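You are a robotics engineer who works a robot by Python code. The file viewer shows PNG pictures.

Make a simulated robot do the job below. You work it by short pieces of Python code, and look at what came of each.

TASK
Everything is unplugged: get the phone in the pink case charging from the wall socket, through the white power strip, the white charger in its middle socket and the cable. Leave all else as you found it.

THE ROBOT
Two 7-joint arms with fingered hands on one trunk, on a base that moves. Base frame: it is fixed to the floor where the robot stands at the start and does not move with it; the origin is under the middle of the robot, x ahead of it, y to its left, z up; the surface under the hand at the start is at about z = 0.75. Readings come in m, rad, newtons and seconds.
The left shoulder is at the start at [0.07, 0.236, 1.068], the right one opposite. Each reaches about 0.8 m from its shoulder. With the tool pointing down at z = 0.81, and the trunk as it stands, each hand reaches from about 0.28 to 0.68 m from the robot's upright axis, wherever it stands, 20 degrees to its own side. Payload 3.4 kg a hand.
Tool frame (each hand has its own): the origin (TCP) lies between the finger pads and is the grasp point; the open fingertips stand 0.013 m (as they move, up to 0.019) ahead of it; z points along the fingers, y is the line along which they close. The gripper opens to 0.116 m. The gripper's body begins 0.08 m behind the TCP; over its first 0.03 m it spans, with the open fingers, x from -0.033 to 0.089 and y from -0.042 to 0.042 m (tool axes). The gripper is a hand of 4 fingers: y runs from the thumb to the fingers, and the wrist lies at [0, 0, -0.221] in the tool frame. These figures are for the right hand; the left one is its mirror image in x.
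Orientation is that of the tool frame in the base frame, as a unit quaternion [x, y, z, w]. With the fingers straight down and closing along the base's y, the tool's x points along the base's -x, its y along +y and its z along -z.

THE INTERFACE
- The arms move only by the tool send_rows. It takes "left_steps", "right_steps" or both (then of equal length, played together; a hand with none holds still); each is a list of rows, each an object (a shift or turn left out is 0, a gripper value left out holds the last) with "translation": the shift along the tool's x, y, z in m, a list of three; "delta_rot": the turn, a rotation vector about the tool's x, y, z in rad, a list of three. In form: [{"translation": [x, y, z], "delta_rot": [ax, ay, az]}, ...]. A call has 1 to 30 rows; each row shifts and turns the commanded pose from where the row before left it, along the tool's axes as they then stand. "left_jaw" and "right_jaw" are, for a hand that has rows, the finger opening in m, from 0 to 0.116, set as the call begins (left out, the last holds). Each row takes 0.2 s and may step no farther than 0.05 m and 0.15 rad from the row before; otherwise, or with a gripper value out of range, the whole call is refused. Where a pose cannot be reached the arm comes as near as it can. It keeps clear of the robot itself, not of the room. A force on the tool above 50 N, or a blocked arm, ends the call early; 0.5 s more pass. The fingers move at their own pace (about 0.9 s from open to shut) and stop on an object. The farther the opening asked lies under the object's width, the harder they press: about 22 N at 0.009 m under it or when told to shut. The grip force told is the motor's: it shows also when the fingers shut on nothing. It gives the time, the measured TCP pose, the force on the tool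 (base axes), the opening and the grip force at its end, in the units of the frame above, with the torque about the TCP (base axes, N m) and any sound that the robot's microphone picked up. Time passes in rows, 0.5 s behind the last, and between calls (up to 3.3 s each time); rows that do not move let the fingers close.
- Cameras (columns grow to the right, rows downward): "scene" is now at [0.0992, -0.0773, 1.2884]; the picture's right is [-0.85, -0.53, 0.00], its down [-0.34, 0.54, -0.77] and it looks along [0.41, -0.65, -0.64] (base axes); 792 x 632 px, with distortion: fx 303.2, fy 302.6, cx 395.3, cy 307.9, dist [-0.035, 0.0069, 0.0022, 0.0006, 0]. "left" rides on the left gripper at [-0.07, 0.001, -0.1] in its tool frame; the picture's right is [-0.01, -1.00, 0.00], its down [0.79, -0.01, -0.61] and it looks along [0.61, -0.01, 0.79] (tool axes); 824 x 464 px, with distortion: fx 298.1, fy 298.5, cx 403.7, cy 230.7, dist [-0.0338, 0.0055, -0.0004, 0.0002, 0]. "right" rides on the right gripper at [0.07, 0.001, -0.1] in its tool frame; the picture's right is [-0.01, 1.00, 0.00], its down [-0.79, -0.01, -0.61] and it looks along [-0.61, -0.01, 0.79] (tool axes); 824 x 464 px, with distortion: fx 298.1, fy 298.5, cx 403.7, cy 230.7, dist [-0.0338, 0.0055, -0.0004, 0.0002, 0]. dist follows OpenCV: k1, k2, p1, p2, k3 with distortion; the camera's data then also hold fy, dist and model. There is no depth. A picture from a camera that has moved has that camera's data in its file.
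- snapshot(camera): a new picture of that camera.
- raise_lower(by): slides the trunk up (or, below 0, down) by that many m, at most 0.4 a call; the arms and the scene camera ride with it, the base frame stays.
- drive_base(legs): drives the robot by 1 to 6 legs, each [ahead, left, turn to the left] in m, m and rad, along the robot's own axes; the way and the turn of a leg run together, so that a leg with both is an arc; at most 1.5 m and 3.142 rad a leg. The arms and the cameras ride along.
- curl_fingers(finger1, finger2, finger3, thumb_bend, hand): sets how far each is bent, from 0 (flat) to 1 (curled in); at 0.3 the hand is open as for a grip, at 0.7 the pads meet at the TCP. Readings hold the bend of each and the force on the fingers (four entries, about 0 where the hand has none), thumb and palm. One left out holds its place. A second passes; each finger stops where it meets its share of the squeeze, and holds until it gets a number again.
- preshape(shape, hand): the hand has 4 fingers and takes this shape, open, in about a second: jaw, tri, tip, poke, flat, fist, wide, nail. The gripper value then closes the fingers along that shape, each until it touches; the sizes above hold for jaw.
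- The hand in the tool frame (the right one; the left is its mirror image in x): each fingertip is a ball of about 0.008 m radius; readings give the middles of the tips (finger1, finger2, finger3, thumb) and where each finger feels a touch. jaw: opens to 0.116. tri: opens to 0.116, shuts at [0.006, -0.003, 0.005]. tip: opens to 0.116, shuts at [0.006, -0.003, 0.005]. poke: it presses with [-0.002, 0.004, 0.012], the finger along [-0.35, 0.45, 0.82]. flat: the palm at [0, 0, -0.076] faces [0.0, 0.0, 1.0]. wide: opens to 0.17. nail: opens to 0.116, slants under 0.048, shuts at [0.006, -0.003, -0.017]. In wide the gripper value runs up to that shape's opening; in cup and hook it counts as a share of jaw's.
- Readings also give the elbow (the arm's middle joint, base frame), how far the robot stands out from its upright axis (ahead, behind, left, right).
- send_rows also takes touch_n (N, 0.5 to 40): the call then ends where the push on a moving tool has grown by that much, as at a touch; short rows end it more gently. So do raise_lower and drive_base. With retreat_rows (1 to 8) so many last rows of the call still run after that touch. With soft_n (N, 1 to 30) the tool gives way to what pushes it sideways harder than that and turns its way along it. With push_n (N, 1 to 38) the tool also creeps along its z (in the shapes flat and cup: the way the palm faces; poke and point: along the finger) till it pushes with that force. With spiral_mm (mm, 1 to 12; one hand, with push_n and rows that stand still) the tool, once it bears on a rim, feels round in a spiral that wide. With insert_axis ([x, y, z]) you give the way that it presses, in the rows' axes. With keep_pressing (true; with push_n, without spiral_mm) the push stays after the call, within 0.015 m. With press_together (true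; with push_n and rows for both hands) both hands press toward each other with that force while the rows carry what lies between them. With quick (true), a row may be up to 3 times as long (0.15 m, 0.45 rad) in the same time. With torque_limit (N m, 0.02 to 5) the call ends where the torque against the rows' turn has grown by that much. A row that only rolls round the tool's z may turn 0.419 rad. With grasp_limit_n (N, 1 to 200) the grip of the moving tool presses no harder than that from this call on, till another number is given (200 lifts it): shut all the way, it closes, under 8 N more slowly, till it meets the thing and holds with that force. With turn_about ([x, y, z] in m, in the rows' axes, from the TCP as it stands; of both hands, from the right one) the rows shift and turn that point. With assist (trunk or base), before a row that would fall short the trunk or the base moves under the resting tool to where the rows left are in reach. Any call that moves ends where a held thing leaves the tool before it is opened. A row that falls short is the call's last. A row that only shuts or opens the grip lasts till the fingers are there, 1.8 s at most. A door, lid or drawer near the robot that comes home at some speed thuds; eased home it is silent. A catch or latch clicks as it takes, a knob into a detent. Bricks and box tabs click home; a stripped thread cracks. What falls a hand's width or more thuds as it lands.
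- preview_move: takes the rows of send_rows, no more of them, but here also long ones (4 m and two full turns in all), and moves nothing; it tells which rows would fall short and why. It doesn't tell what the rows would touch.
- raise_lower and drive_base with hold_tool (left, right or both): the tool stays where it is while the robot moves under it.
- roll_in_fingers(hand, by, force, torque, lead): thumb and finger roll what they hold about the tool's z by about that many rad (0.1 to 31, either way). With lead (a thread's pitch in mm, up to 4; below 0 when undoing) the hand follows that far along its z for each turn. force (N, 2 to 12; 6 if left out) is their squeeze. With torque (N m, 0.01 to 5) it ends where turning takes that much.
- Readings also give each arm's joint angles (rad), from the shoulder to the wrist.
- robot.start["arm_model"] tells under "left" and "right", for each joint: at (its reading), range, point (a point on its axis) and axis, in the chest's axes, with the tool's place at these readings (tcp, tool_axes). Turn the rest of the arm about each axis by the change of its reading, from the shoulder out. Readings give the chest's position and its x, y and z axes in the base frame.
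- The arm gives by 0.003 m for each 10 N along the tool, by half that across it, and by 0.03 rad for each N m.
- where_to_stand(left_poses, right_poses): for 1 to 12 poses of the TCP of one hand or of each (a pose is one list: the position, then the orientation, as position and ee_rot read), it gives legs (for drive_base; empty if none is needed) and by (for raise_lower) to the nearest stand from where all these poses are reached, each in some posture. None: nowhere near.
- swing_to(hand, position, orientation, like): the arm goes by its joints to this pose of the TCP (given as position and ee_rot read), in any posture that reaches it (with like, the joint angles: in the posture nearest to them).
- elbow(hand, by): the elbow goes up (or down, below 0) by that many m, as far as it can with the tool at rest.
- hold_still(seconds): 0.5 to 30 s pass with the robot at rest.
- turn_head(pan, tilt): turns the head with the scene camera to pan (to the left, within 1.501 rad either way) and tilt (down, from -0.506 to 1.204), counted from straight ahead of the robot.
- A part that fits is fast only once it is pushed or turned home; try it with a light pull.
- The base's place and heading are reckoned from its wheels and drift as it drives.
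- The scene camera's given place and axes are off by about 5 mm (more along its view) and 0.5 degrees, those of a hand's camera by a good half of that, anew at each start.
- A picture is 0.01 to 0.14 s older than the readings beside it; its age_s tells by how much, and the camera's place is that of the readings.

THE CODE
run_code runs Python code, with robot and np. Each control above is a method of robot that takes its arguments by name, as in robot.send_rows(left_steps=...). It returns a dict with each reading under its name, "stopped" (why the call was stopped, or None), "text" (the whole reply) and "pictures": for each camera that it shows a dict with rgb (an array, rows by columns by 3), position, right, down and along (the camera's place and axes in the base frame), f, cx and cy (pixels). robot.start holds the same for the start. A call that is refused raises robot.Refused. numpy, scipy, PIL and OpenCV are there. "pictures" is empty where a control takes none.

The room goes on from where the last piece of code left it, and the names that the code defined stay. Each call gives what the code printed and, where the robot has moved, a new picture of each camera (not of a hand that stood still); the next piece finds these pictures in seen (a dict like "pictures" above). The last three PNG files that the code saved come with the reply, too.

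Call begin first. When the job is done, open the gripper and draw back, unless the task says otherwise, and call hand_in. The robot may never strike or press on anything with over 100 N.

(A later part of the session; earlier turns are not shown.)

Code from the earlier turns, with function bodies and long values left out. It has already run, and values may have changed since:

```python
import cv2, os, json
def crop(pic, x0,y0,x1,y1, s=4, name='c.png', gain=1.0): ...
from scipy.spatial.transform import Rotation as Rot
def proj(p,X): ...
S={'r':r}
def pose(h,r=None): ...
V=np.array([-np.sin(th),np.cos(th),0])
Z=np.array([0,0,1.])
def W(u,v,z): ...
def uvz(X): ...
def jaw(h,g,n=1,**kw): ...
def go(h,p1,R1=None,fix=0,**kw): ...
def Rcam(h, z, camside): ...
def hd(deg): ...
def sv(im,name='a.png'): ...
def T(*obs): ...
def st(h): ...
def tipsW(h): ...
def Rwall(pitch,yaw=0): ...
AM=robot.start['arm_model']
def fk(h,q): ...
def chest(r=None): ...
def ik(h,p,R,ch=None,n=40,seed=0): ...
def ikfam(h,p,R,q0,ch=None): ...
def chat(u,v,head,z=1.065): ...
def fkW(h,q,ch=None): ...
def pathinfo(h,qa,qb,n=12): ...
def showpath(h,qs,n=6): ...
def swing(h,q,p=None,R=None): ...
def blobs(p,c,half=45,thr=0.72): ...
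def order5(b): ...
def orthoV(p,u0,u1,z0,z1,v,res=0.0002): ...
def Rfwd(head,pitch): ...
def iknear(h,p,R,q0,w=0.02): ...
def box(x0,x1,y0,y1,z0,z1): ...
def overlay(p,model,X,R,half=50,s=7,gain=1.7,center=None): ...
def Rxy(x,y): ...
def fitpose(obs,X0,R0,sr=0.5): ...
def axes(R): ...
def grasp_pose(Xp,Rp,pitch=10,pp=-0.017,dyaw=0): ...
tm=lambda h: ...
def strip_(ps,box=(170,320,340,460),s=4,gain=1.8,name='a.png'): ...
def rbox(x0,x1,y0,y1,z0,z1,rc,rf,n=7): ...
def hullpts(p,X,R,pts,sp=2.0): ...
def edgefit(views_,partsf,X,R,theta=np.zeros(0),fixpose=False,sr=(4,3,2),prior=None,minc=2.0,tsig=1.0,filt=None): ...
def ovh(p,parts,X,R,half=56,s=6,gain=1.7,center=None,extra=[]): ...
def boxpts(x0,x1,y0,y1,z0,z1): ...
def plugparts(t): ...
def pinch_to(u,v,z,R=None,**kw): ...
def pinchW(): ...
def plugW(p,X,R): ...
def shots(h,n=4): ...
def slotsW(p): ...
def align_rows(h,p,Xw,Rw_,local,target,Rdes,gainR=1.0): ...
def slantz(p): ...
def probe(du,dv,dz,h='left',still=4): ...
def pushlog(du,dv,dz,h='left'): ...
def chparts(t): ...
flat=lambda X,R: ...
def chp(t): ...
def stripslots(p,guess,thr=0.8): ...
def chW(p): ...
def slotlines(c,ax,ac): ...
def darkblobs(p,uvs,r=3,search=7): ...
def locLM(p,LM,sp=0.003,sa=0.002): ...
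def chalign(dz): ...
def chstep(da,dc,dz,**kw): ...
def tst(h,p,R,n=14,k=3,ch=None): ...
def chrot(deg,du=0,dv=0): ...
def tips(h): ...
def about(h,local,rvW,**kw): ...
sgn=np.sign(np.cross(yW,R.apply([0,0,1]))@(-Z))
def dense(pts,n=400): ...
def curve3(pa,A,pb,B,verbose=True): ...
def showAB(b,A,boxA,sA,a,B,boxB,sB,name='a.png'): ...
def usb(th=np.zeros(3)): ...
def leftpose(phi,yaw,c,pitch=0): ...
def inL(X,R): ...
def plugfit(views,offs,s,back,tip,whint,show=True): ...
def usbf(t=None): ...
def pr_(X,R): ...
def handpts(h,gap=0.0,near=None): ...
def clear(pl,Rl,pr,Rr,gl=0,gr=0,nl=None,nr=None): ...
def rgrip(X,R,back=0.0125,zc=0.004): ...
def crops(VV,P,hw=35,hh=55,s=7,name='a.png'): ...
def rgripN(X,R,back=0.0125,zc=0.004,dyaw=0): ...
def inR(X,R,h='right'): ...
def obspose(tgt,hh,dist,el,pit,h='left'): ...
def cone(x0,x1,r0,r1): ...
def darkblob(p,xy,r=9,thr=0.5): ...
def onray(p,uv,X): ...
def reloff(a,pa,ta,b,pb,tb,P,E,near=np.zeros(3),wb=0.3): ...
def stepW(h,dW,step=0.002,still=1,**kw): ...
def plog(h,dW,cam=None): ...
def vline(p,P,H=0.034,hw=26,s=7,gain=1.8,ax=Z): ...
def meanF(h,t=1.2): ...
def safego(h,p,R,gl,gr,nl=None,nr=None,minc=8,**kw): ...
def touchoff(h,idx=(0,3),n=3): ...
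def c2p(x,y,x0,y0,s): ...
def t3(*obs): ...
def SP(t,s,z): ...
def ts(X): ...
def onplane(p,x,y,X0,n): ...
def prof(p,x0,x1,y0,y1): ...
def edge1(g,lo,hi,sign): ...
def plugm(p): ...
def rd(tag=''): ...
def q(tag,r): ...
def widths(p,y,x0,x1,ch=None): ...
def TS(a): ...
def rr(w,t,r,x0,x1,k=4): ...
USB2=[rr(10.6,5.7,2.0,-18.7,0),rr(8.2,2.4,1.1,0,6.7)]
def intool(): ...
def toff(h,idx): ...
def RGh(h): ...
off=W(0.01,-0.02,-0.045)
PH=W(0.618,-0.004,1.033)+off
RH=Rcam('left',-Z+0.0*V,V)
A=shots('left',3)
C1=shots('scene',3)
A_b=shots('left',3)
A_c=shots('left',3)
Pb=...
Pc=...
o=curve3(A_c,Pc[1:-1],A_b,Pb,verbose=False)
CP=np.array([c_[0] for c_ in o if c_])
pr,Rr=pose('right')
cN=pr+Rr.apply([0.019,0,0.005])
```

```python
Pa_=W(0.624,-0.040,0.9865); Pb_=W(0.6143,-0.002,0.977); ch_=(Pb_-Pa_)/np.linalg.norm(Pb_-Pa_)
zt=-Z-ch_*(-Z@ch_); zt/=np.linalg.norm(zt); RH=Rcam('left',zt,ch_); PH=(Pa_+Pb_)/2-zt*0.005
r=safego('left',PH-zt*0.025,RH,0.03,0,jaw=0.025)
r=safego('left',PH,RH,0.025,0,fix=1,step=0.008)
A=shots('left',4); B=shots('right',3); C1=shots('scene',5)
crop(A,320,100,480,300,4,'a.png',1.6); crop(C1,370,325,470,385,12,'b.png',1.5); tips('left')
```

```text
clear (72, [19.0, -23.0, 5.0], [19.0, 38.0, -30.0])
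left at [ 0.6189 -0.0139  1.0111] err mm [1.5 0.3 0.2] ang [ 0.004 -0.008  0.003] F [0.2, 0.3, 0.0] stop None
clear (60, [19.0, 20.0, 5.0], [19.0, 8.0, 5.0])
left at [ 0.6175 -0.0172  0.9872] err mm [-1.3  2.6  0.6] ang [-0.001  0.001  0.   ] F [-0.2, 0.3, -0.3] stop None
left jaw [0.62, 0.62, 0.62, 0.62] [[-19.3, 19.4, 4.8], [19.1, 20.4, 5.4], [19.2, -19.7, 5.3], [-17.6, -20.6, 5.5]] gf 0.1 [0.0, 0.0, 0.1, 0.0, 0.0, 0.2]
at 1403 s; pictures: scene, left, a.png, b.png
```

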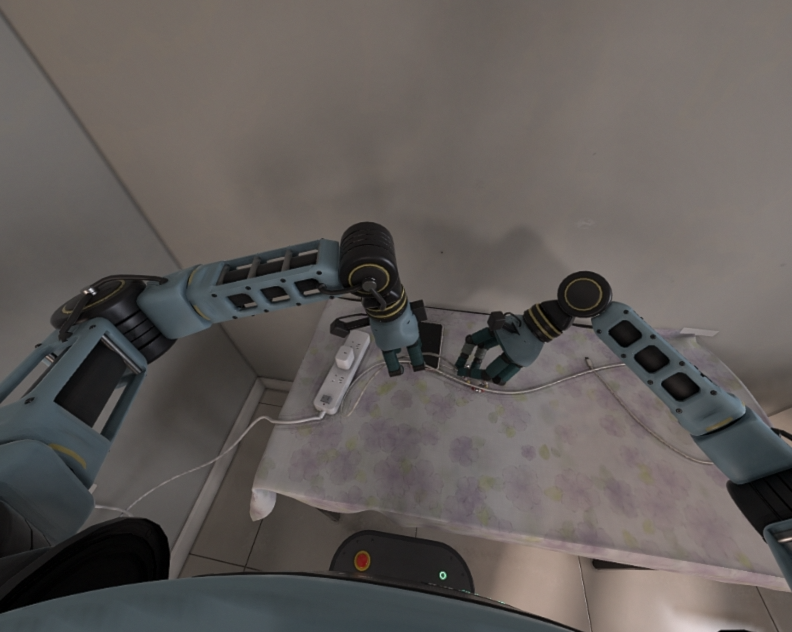

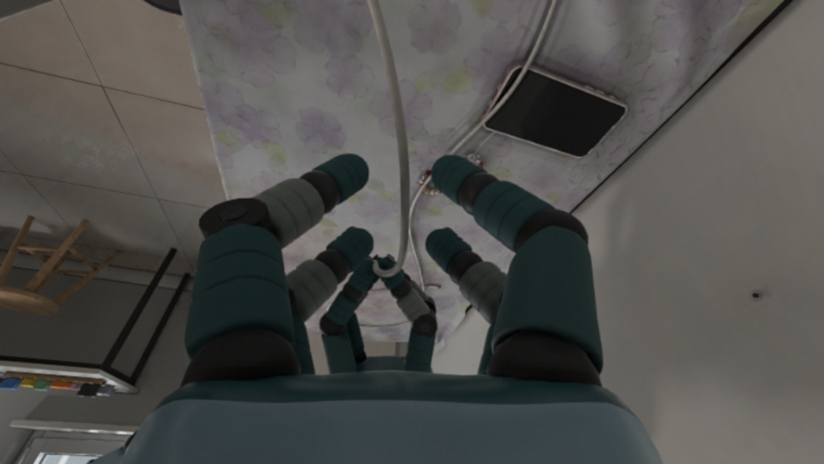

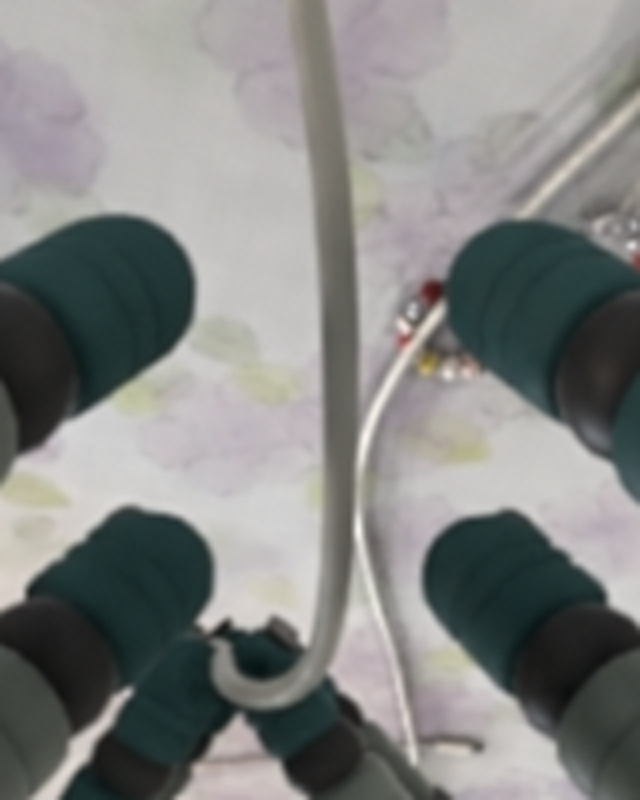

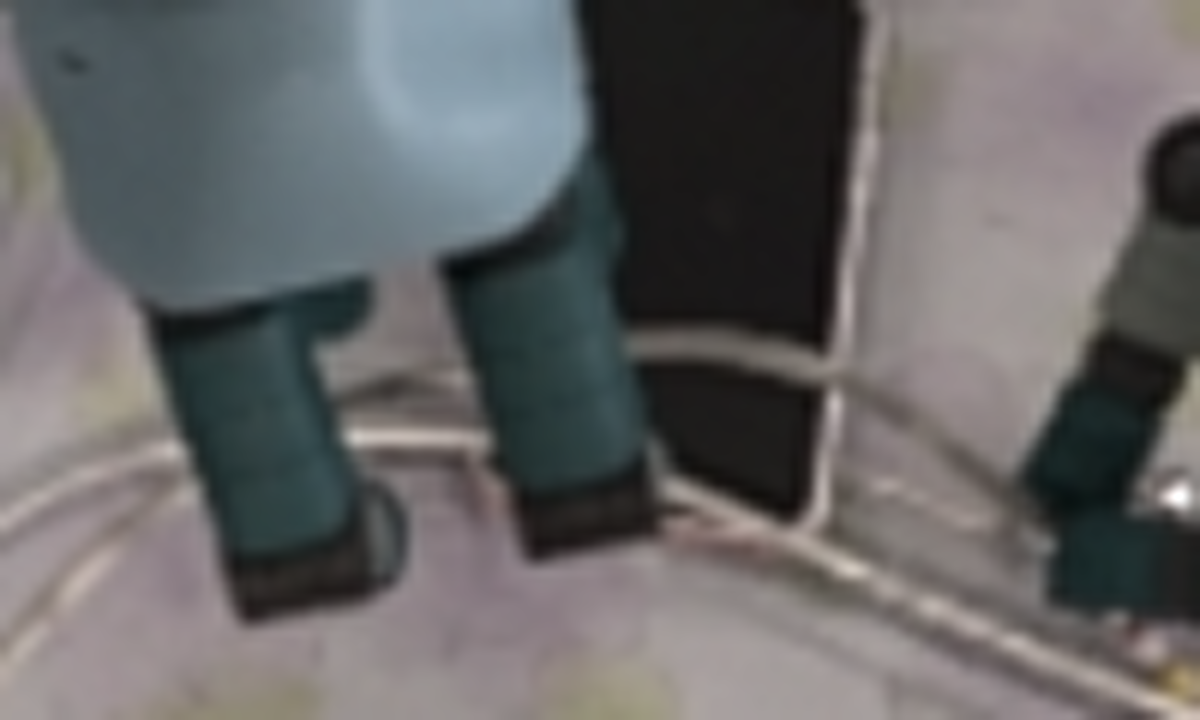

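```python
Pa=[c2p(x,y,320,100,4) for x,y in [(309,0),(320,100),(331,200),(339,300),(341,400),(340,480),(336,560),(327,630),(310,675)]]
pl,Rl=pose('left')
for ref,Pref in ((A_b,Pb),(A_c,Pc)):
    o=curve3(A,Pa,ref,Pref,verbose=False)
    print([np.round(Rl.inv().apply(c_[0]-pl)*1000,1).tolist() for c_ in o if c_])
Cp=[c2p(x,y,370,325,12) for x,y in [(0,670),(90,575),(185,490),(340,402),(410,378),(470,365),(630,347),(720,348),(820,370),(900,415),(1000,485)]]
o=curve3(A,Pa,C1,Cp,verbose=False); print([np.round(Rl.inv().apply(c_[0]-pl)*1000,1).tolist() for c_ in o if c_])
print(proj(C1,pl+Rl.apply(np.array(S['r']['left_fingertips'])))-[370,325])
```

```text
[[-40.1, 2.3, 23.3], [-32.7, 1.1, 14.7], [-24.4, -0.2, 9.8], [-14.0, -1.2, 8.5], [-2.1, -1.6, 8.1], [10.7, -1.7, 11.1], [27.9, -1.5, 17.3], [7.8, 1.1, -24.7]]
[[-43.6, 2.0, 8.9], [-35.0, 0.9, 7.6], [-26.3, -0.3, 5.1], [-16.8, -1.2, 2.9], [-6.1, -1.6, 1.6], [3.4, -1.6, 0.8], [14.7, -1.4, 1.0], [29.1, -0.5, 5.0], [41.6, 1.7, 10.0]]
[[-42.9, 2.1, 11.6], [-35.0, 1.0, 7.9], [-26.3, -0.2, 5.2], [-16.7, -1.1, 3.2], [-5.9, -1.5, 2.0], [4.8, -1.6, 2.7], [17.4, -1.3, 4.4], [31.7, -0.4, 7.9]]
[[29.2305 43.6838]
 [51.5807 39.715 ]
 [48.1277 19.8723]
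 [27.8672 23.9126]]
at 1403 s; pictures: none, as the robot has not moved
```

```python
r=stepW('left',Rl.apply([0,-0.001,-0.0008]),step=0.001)
r=jaw('left',0.0,6,grasp_limit_n=10); st('left'); tips('left')
A=shots('left',3); crop(A,320,100,480,300,4,'a.png',1.6)
```

```text
left uvz=[620.  -16.7 986.9] F=[-0.   0.4  0. ] T=[-0.01  0.01 -0.03] gap=0.0 gf=9.9 ff=[0.1, 0.1, 0.1, 0.0, 0.1, 0.0] stop=None
     stops so far : 1, the hardest at 53 N
left jaw [0.68, 0.68, 0.7, 0.7] [[-18.7, 10.7, 5.6], [18.7, 10.1, 6.2], [18.7, -6.4, 6.6], [-17.8, -5.7, 7.0]] gf 9.9 [0.1, 0.1, 0.1, 0.0, 0.1, 0.0]
at 1406 s; pictures: scene, left, a.png
```

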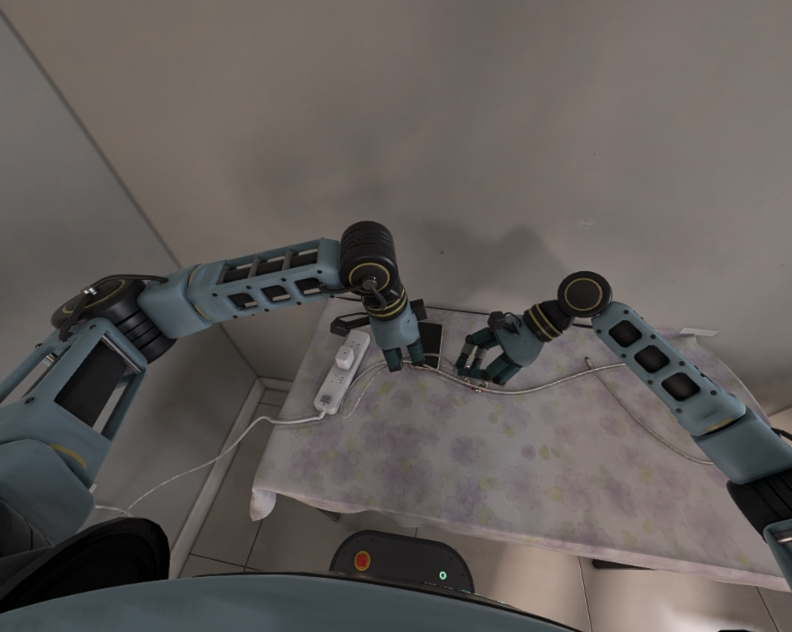

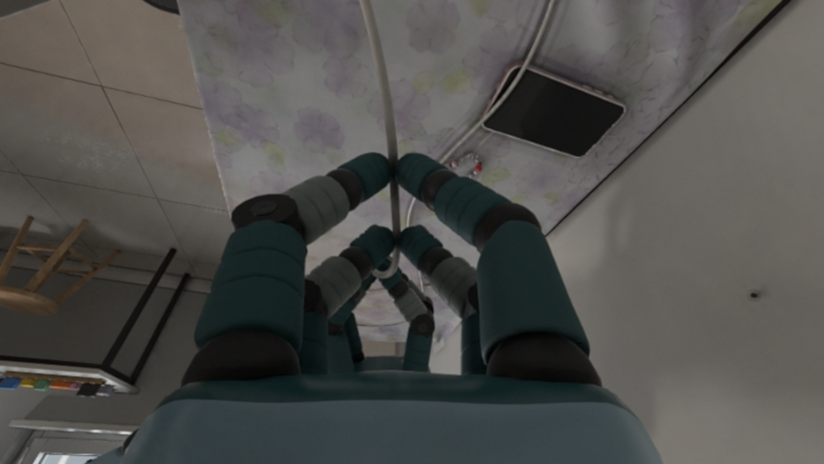

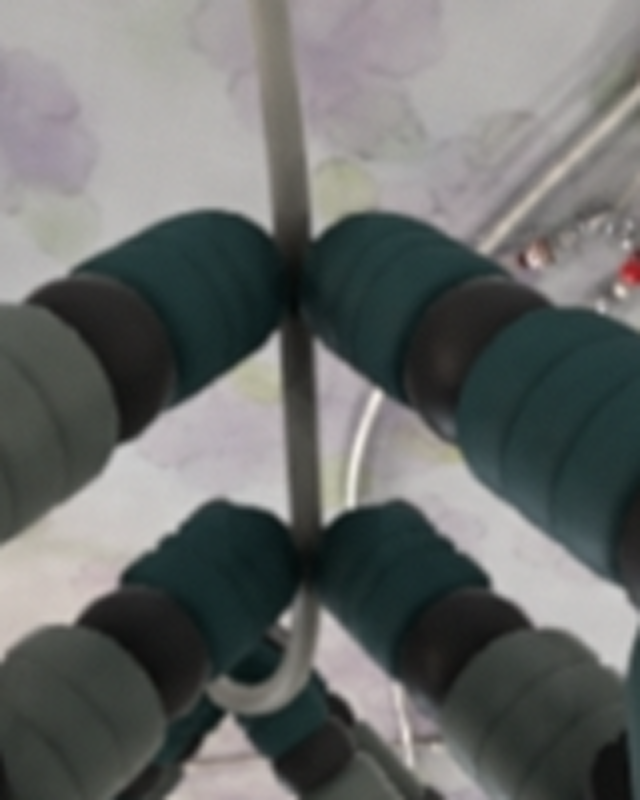

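```python
r=jaw('right',0.05,4)
pr,Rr=pose('right'); B0=shots('right',2)
r=stepW('right',Rr.apply([0,0,-0.03])+W(0,-0.02,0),step=0.008)
r=stepW('right',W(0,-0.04,0.02),step=0.012)
A=shots('left',3); B=shots('right',3); C1=shots('scene',5)
crop(A,320,180,480,340,5,'a.png',1.6); crop(C1,390,320,510,400,10,'b.png',1.5); tips('left')
```

```text
left jaw [0.68, 0.68, 0.7, 0.7] [[-18.7, 10.7, 5.6], [18.7, 10.1, 6.2], [18.7, -6.4, 6.6], [-17.8, -5.7, 7.0]] gf 10.1 [0.0, 0.0, 0.0, 0.0, 0.1, 0.0]
at 1411 s; pictures: scene, right, a.png, b.png
```

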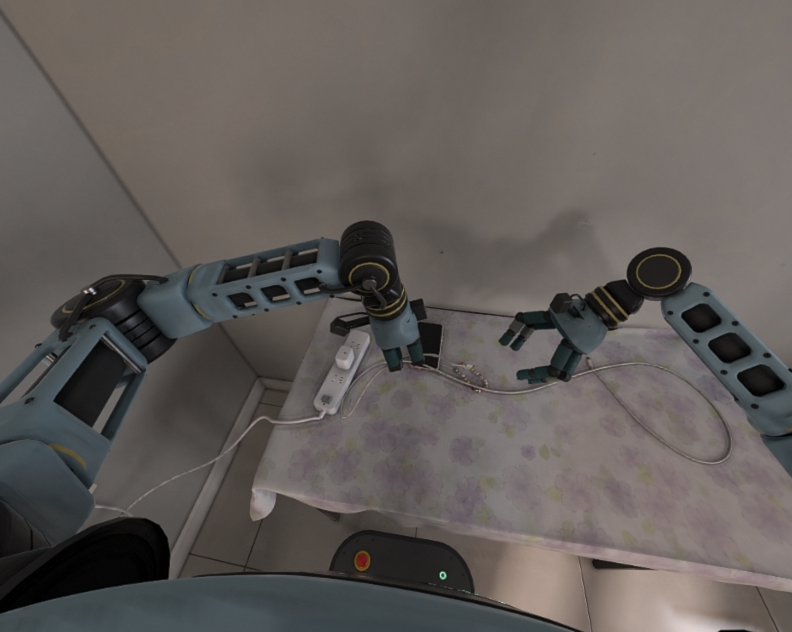

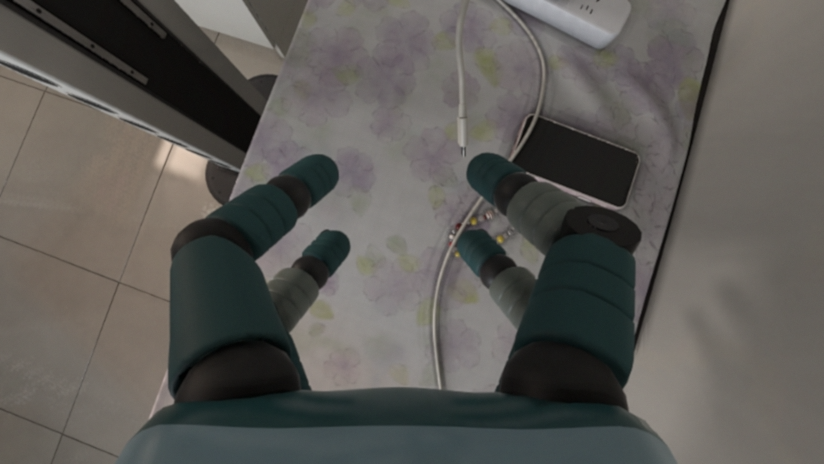

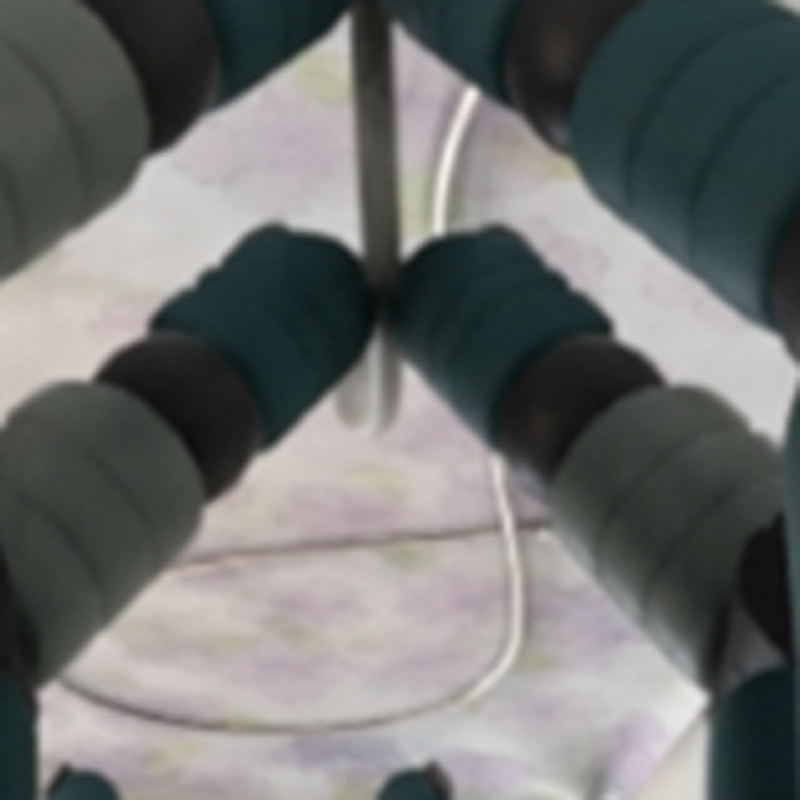

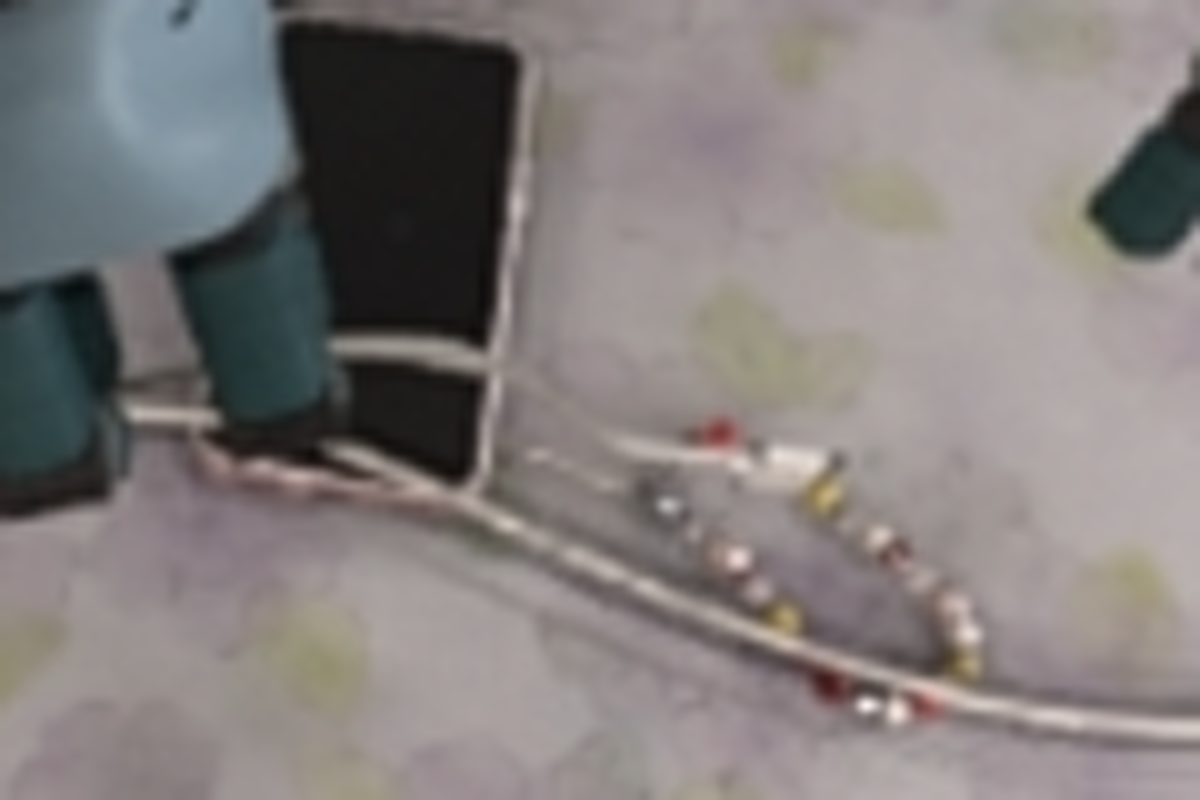

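```python
B_a=B
r=stepW('right',W(0.06,0.02,0.0),step=0.015); B_b=shots('right',4)
crop(B_a,430,90,500,170,8,'a.png',1.7); 
sv(np.clip(cv2.resize(B_b['rgb'][60:240,280:480],None,fx=5,fy=5,interpolation=cv2.INTER_CUBIC)*1.7,0,255).astype(np.uint8),'b.png')
print(S['r']['right_joint angles'],AM['right']['range'])
for pitch in (90,110,125):
    R=Rcam('right',hd(100)*np.cos(np.radians(pitch))-Z*np.sin(np.radians(pitch)),hd(-80)); print(pitch); tst('right',W(0.635,-0.135,0.955),R,n=10,k=4)
R=Rcam('right',hd(80)*np.cos(np.radians(35))-Z*np.sin(np.radians(35)),-Z); tst('right',W(0.70,0.13,0.86),R,n=10,k=4)
```

```text
[0.878, 0.672, -0.73, 1.447, 1.698, -1.66, 0.269] [[-1.15192, 2.96706], [-0.40143, 2.56563], [-2.56563, 2.56563], [0.03491, 2.51327], [-2.86234, 2.86234], [-2.00713, 2.00713], [-3.00197, 3.00197]]
90
    [(0.24, [1.1, 0.6, -1.2, 1.9, -1.9, 1.8, 1.0], [0.5, -0.4, 1.13]), (0.12, [2.2, 0.3, -2.4, 1.9, -1.0, 0.8, 0.9], [0.51, -0.34, 1.37]), (0.11, [1.0, 0.5, -1.0, 1.9, 1.1, -1.9, -2.2], [0.49, -0.39, 1.09])]
110
    [(0.0, [1.2, 0.3, -1.4, 1.7, -2.0, 2.0, 1.1], [0.53, -0.35, 1.14]), (0.0, [1.2, 0.3, -1.4, 1.7, 1.1, -2.0, -2.0], [0.53, -0.35, 1.14])]
125
    [(0.0, [1.4, 0.2, -1.7, 1.6, -1.9, 2.0, 1.2], [0.55, -0.3, 1.18]), (0.0, [1.4, 0.2, -1.7, 1.6, 1.2, -2.0, -1.9], [0.55, -0.3, 1.18]), (0.0, [1.4, 0.2, -1.7, 1.6, 1.2, -2.0, -1.9], [0.55, -0.3, 1.18])]
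    [(0.43, [0.7, 0.0, -1.0, 1.1, -1.9, 0.8, 0.7], [0.46, -0.27, 1.02]), (0.4, [0.6, -0.0, -0.9, 1.1, 1.2, -0.8, -2.4], [0.45, -0.26, 1.02]), (0.27, [1.5, -0.0, -2.3, 1.1, 0.6, 0.2, -0.5], [0.55, -0.25, 1.18])]
at 1413 s; pictures: scene, right, a.png, b.png
```

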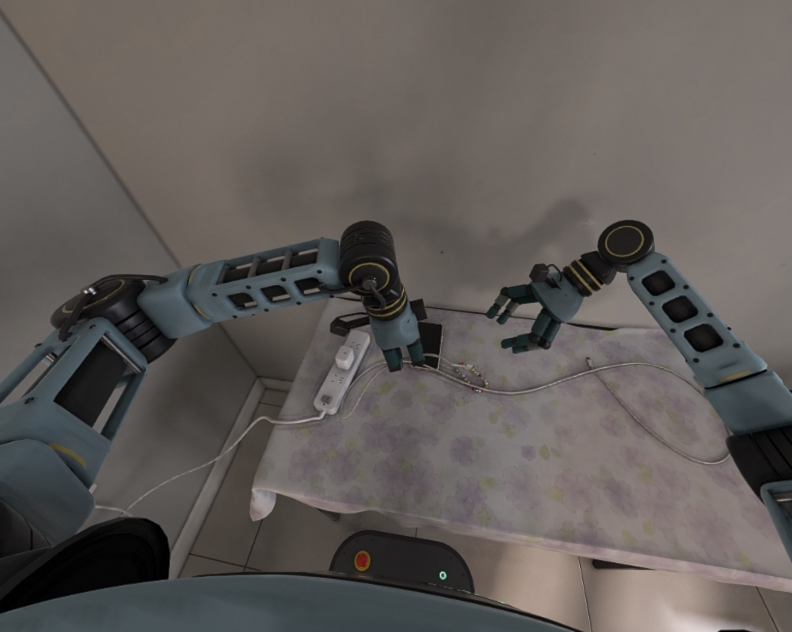

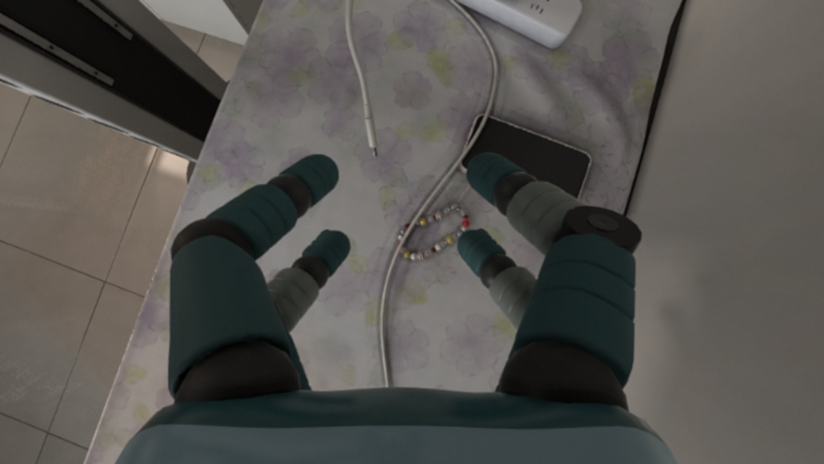

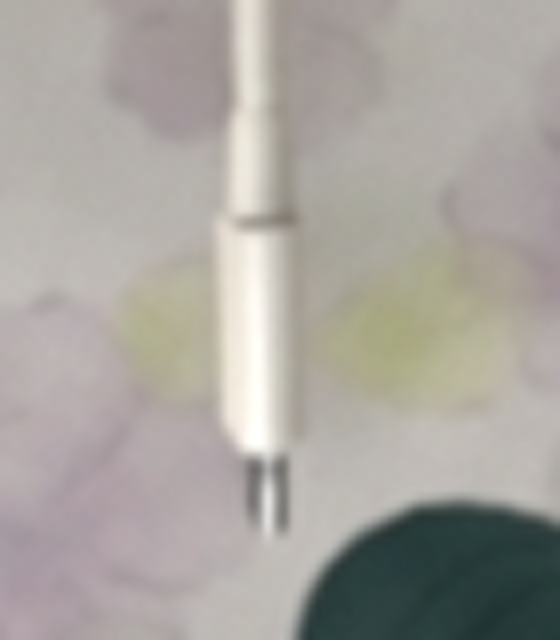

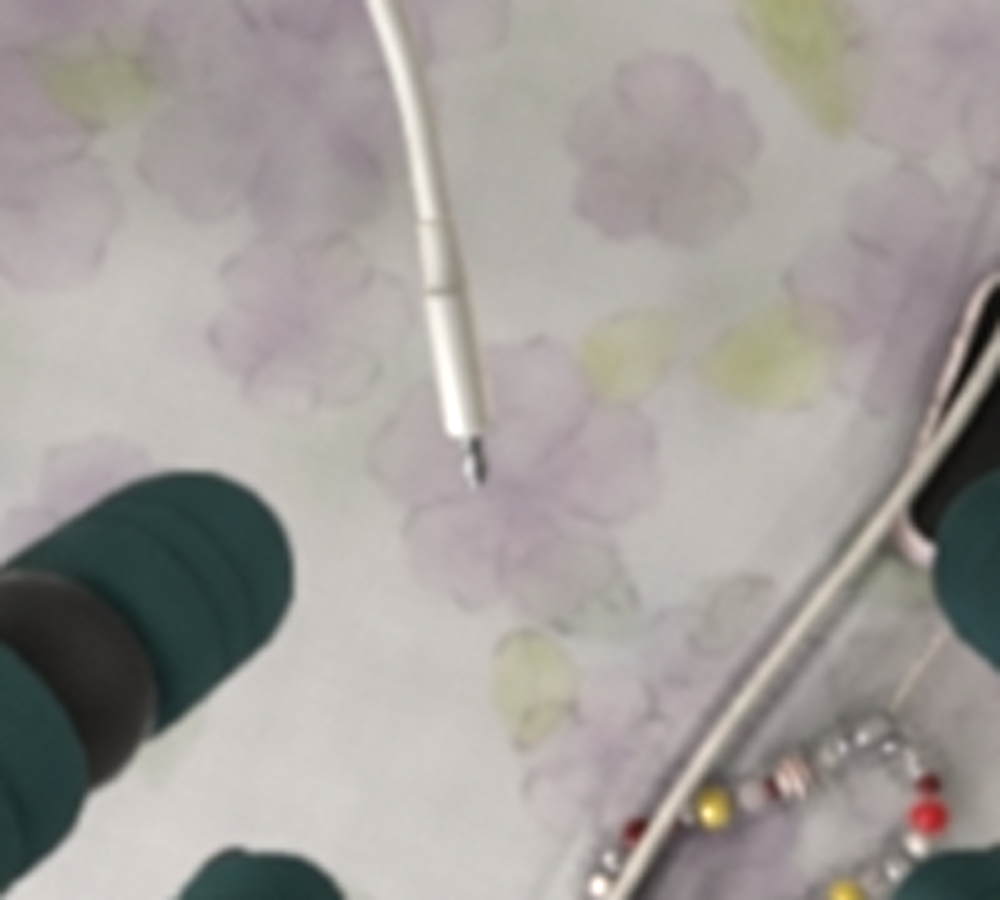

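```python
Xt=t3((B_a,269,535,430,90,8),(B_b,476,485,280,60,5)); Xb=t3((B_a,260,222,430,90,8),(B_b,441,292,280,60,5))
d1=Xt-Xb; print(np.linalg.norm(d1)); d1/=np.linalg.norm(d1); print('dir',np.round(uvz(d1),2))
w1=Z-d1*(Z@d1); w1/=np.linalg.norm(w1)
Xp,Rp,_=edgefit([B_a,B_b],lambda t:USB2,Xt-d1*0.0067,Rot.from_matrix(np.array([d1,np.cross(w1,d1),w1]).T),sr=(3,2,1.5))
print(np.round(uvz(Xp)*1000,1),'axis',np.round(uvz(Rp.apply([1,0,0])),2),'wide',np.round(uvz(Rp.apply([0,0,1])),2))
sv(np.hstack([ovh(p,USB2,Xp,Rp,half=35,s=6) for p in (B_a,B_b,C1)]),'a.png')
```

```text
[ 659.8 -145.   905.7] [[np.float64(0.0), np.float64(-0.3)], [np.float64(0.0), np.float64(0.3)]]
[ 649.9 -125.6  920.9] [[np.float64(-0.0), np.float64(0.0)], [np.float64(-0.0), np.float64(-0.0)]]
0.026556344593396102
dir [ 0.37 -0.73 -0.57]
edgefit n 81 med 0.22 sd mm [0.08 0.25 0.35] deg [1.61 0.94 0.61]
[ 655.6 -136.6  902.7] axis [ 0.4  -0.78 -0.48] wide [ 0.18 -0.44  0.88]
at 1413 s; pictures: a.png
```

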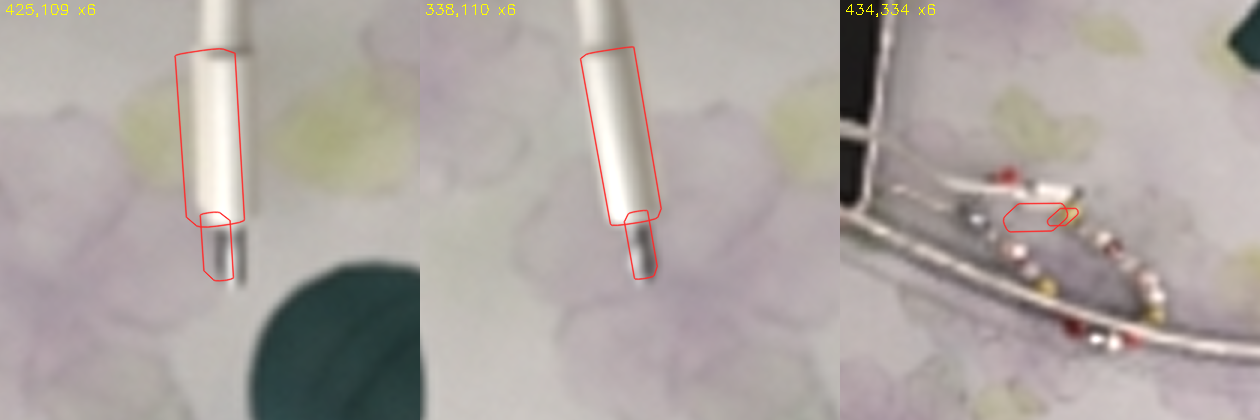

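```python
dP=d1.copy(); wP=w1.copy(); gp=Xt-dP*(0.0067+0.013)
ang=np.radians(60); zt=dP*np.cos(ang)-wP*np.sin(ang); RRg=Rcam('right',zt,dP); PRg=gp-RRg.apply([0.019,0,0.005])
print(np.round(uvz(PRg),3),np.round(uvz(zt),2),clear(*pose('left'),PRg,RRg,0,0.03))
qg=iknear('right',PRg,RRg,[1.0,0.5,-1.0,1.9,1.1,-1.9,-2.2])
pr,Rr=pose('right')
Pm=W(0.70,-0.28,0.97)
r=go('right',Pm,Rcam('right',hd(117)*np.cos(np.radians(65))-Z*np.sin(np.radians(65)),Z)); print(S['r']['right_joint angles'])
for k in range(3):
    pr,Rr=pose('right'); Rn=Rr*Rot.from_rotvec([0,0,np.radians(sgn*60)]) if 'sgn' in globals() and k>0 else None
    if k==0:
        q0=np.array(S['r']['right_joint angles']); a1=fkW('right',q0)[1]; q1=q0.copy(); q1[6]-=0.1; a2=fkW('right',q1)[1]; sgn=np.sign((a1.inv()*a2).as_rotvec()[2]); Rn=Rr*Rot.from_rotvec([0,0,np.radians(sgn*60)])
    r=go('right',Pm,Rn,astep=0.14); print(S['r']['right_joint angles'])
```

```text
[ 0.644 -0.114  0.924] [-0.04  0.08 -1.  ] (39, [19.0, -28.0, -19.0], [-33.0, -42.0, -76.0])
ik [ 0.94  0.46 -1.08  1.75  1.11 -1.76 -2.52] err 0.0 margin 0.24
right at [ 0.7009 -0.281   0.9722] err mm [ 0.9 -1.   2.2] ang [-0.007  0.    -0.001] F [-0.6, 0.0, -0.6] stop None
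[0.949, 0.784, -0.789, 1.431, 1.538, -1.785, 0.049]
right at [ 0.6988 -0.2784  0.9688] err mm [-1.2  1.6 -1.2] ang [-0.001  0.003  0.003] F [0.2, -0.5, -0.4] stop None
[0.956, 0.789, -0.812, 1.433, 1.55, -1.768, -0.993]
right at [ 0.6996 -0.2803  0.9698] err mm [-0.4 -0.3 -0.2] ang [ 0.003 -0.001 -0.008] F [0.8, 0.3, -1.0] stop None
[0.953, 0.784, -0.799, 1.426, 1.543, -1.777, -2.049]
UNREACH right hand would fall short: row 12 (row 12: joint 7 at its end (1 is at the shoulder); short by 0.001 m and 0.087 rad; another posture of the arm reaches the last pose; with assist the robot looks for a place from which the rows are in reach)
Traceback (most recent call last):
  File "code274", line 12, in <module>
    r=go('right',Pm,Rn,astep=0.14); print(S['r']['right_joint angles'])
  File "code17", line 10, in go
    if not reach(h,p1,R1): raise RuntimeError('unreachable')
                           ^^^^^^^^^^^^^^^^^^^^^^^^^^^^^^^^^
RuntimeError: unreachable
at 1419 s; pictures: scene, right
```

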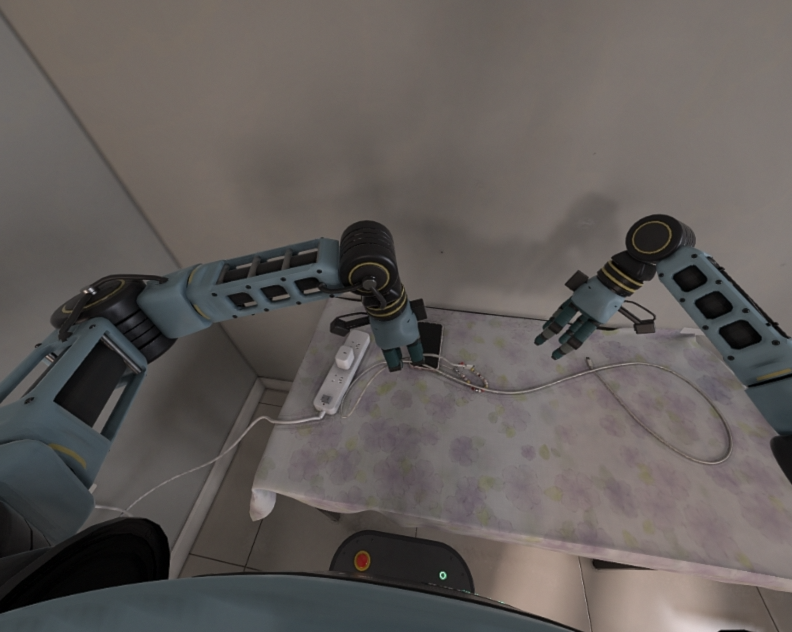

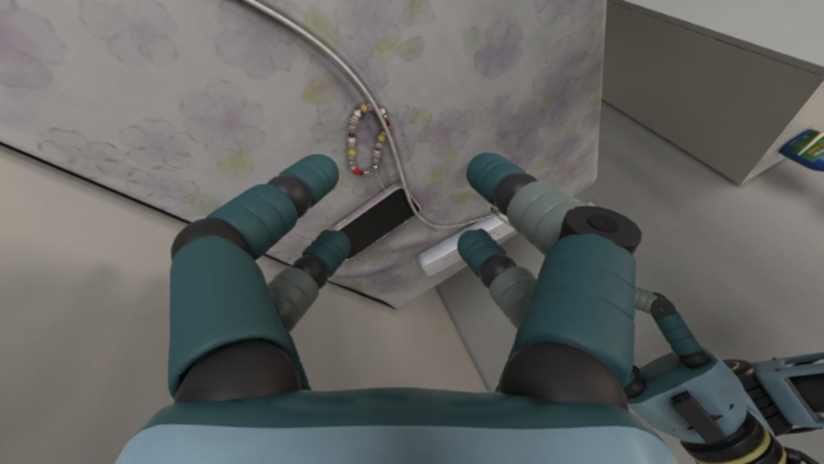

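```python
r=safego('right',PRg+0.09*hd(-63)+0.02*Z,RRg,0,0.035,jaw=0.035); print(S['r']['right_joint angles'])
r=safego('right',PRg+0.02*hd(-63)+0.02*Z+0.012*hd(27),RRg,0,0.035); B_a=shots('right',4)
r=safego('right',PRg+0.02*hd(-63)+0.02*Z-0.0*hd(27),RRg,0,0.035,fix=1); B_b=shots('right',4)
OFF=crops([B_a,B_b],gp,40,45,8)
```

```text
clear (129, [19.0, -38.0, -30.0], [-33.0, -42.0, -76.0])
right at [ 0.6844 -0.1939  0.9438] err mm [-0.4  0.5  0.2] ang [-0.006 -0.003  0.004] F [-0.8, -0.5, 0.5] stop None
[1.044, 0.639, -1.068, 1.679, 1.251, -1.737, -2.702]
clear (59, [19.0, -38.0, -30.0], [-33.0, -42.0, -76.0])
right at [ 0.6657 -0.1268  0.9437] err mm [ 1.9 -0.2  0.1] ang [0.001 0.002 0.003] F [-0.2, 0.0, -0.4] stop None
clear (59, [19.0, -38.0, -30.0], [-33.0, -42.0, -76.0])
right at [ 0.6532 -0.1319  0.9432] err mm [ 0.1  0.1 -0.4] ang [-0.001  0.001  0.002] F [0.1, -0.8, 0.2] stop None
[(393, 143), (364, 140)] panel 640
at 1424 s; pictures: scene, right, a.png
```

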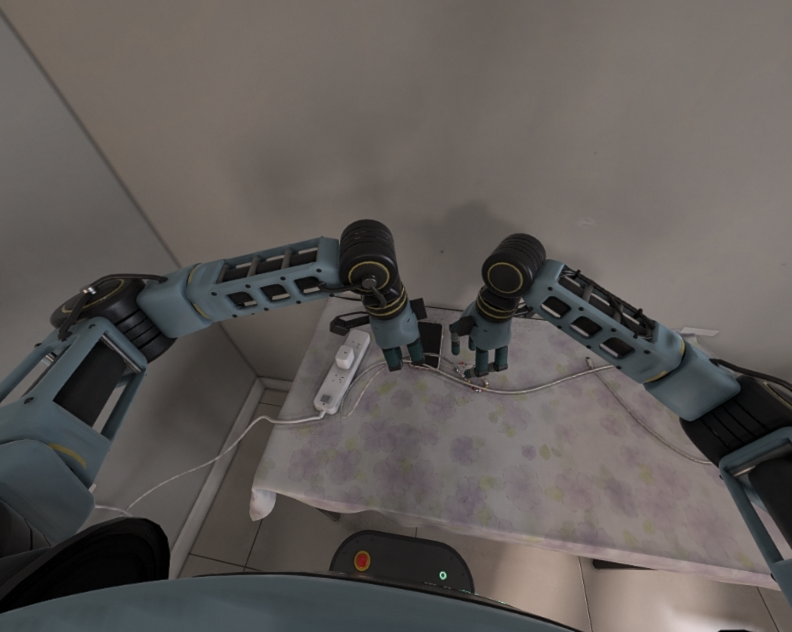

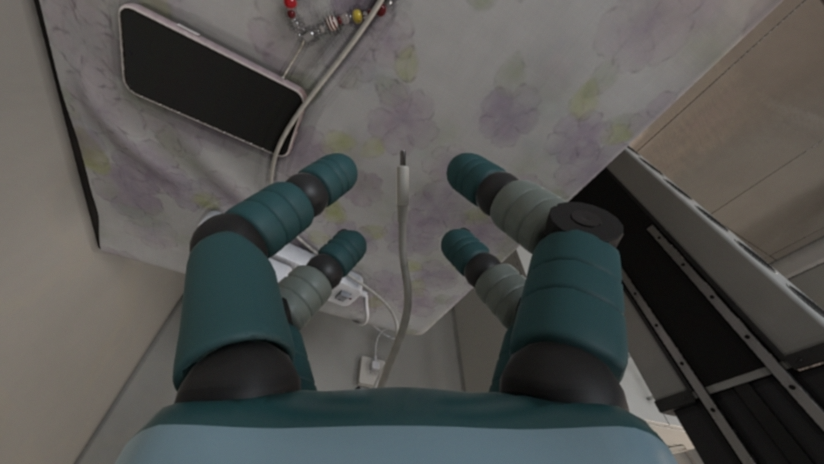

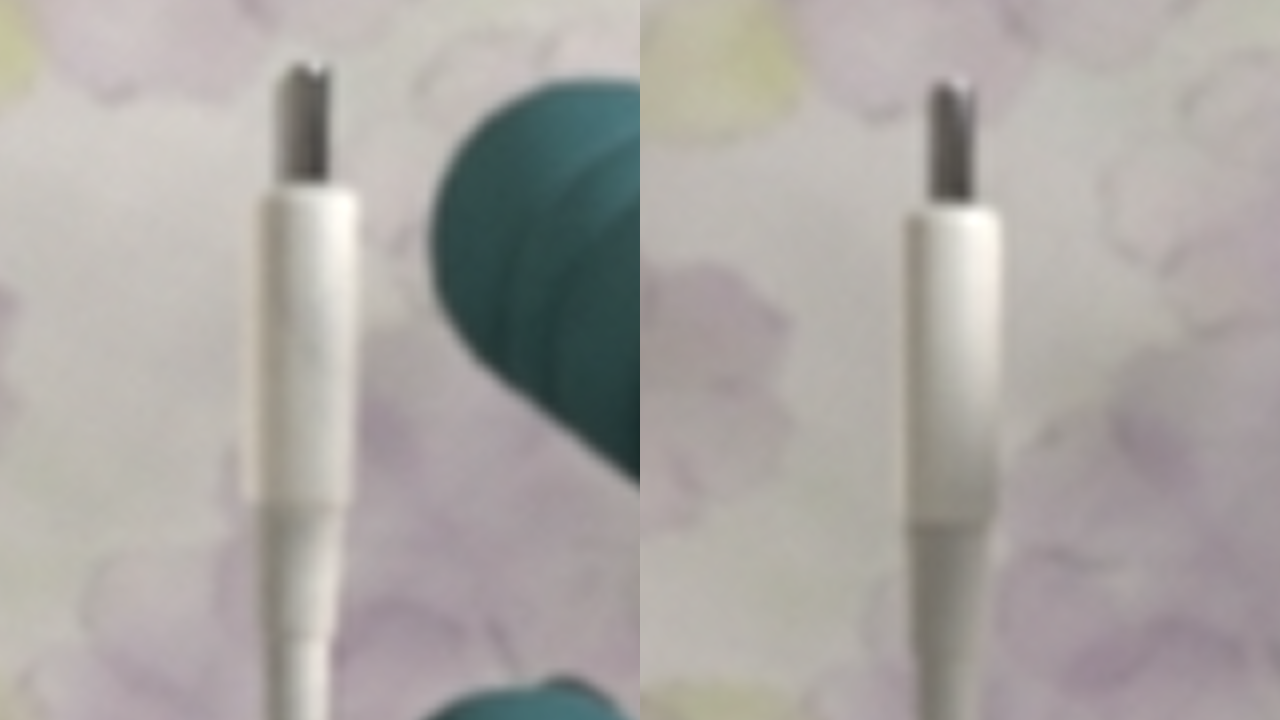

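```python
Xt2=t3((B_a,305,63,393,143,8),(B_b,952-640,80,364,140,8)); Xb2=t3((B_a,305,505,393,143,8),(B_b,952-640,525,364,140,8)); print(np.linalg.norm(Xt2-Xb2))
r=safego('right',PRg,RRg,0,0.035,fix=1,step=0.008); jaw('right',0.02,2)
B=shots('right',5); C1=shots('scene',6)
crop(B,350,120,460,230,8,'a.png',1.6); crop(C1,430,330,510,400,14,'b.png',1.5); tips('right')
pr,Rr=pose('right')
for X in (Xt,Xb,Xt2,Xb2): print(np.round(Rr.inv().apply(X-pr)*1000,1),np.round(proj(B,X),1))
print(proj(B,pr+Rr.apply(np.array(S['r']['right_fingertips']))))
```

```text
[ 658.7 -140.9  901.9] [[np.float64(-0.0), np.float64(0.8)], [np.float64(0.0), np.float64(-0.8)]]
[ 649.4 -122.3  920.3] [[np.float64(-0.0), np.float64(1.1)], [np.float64(0.0), np.float64(-1.1)]]
0.027777412630095845
clear (40, [19.0, -28.0, -19.0], [-33.0, -42.0, -76.0])
right at [ 0.6443 -0.1139  0.9238] err mm [0.3 0.3 0.2] ang [-0.001  0.001  0.002] F [1.1, 0.8, 0.4] stop None
right jaw [0.64, 0.64, 0.64, 0.63] [[18.4, 16.8, 3.8], [-19.1, 16.7, 4.6], [-18.9, -16.9, 5.9], [19.2, -17.7, 5.1]] gf 0.1 [0.1, 0.0, 0.0, 0.1, 0.0, 0.0]
[36.1  0.3 15.1] [403.  116.8]
[13.1  0.3  1.8] [403.8 186.2]
[32.3 -0.6 19.2] [401.  123.4]
[10.  -0.8  2.6] [401.2 192.1]
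[[445.7648 171.2746]
 [439.6243 243.7008]
 [368.3262 242.2138]
 [357.879  168.9185]]
at 1426 s; pictures: scene, right, a.png, b.png
```

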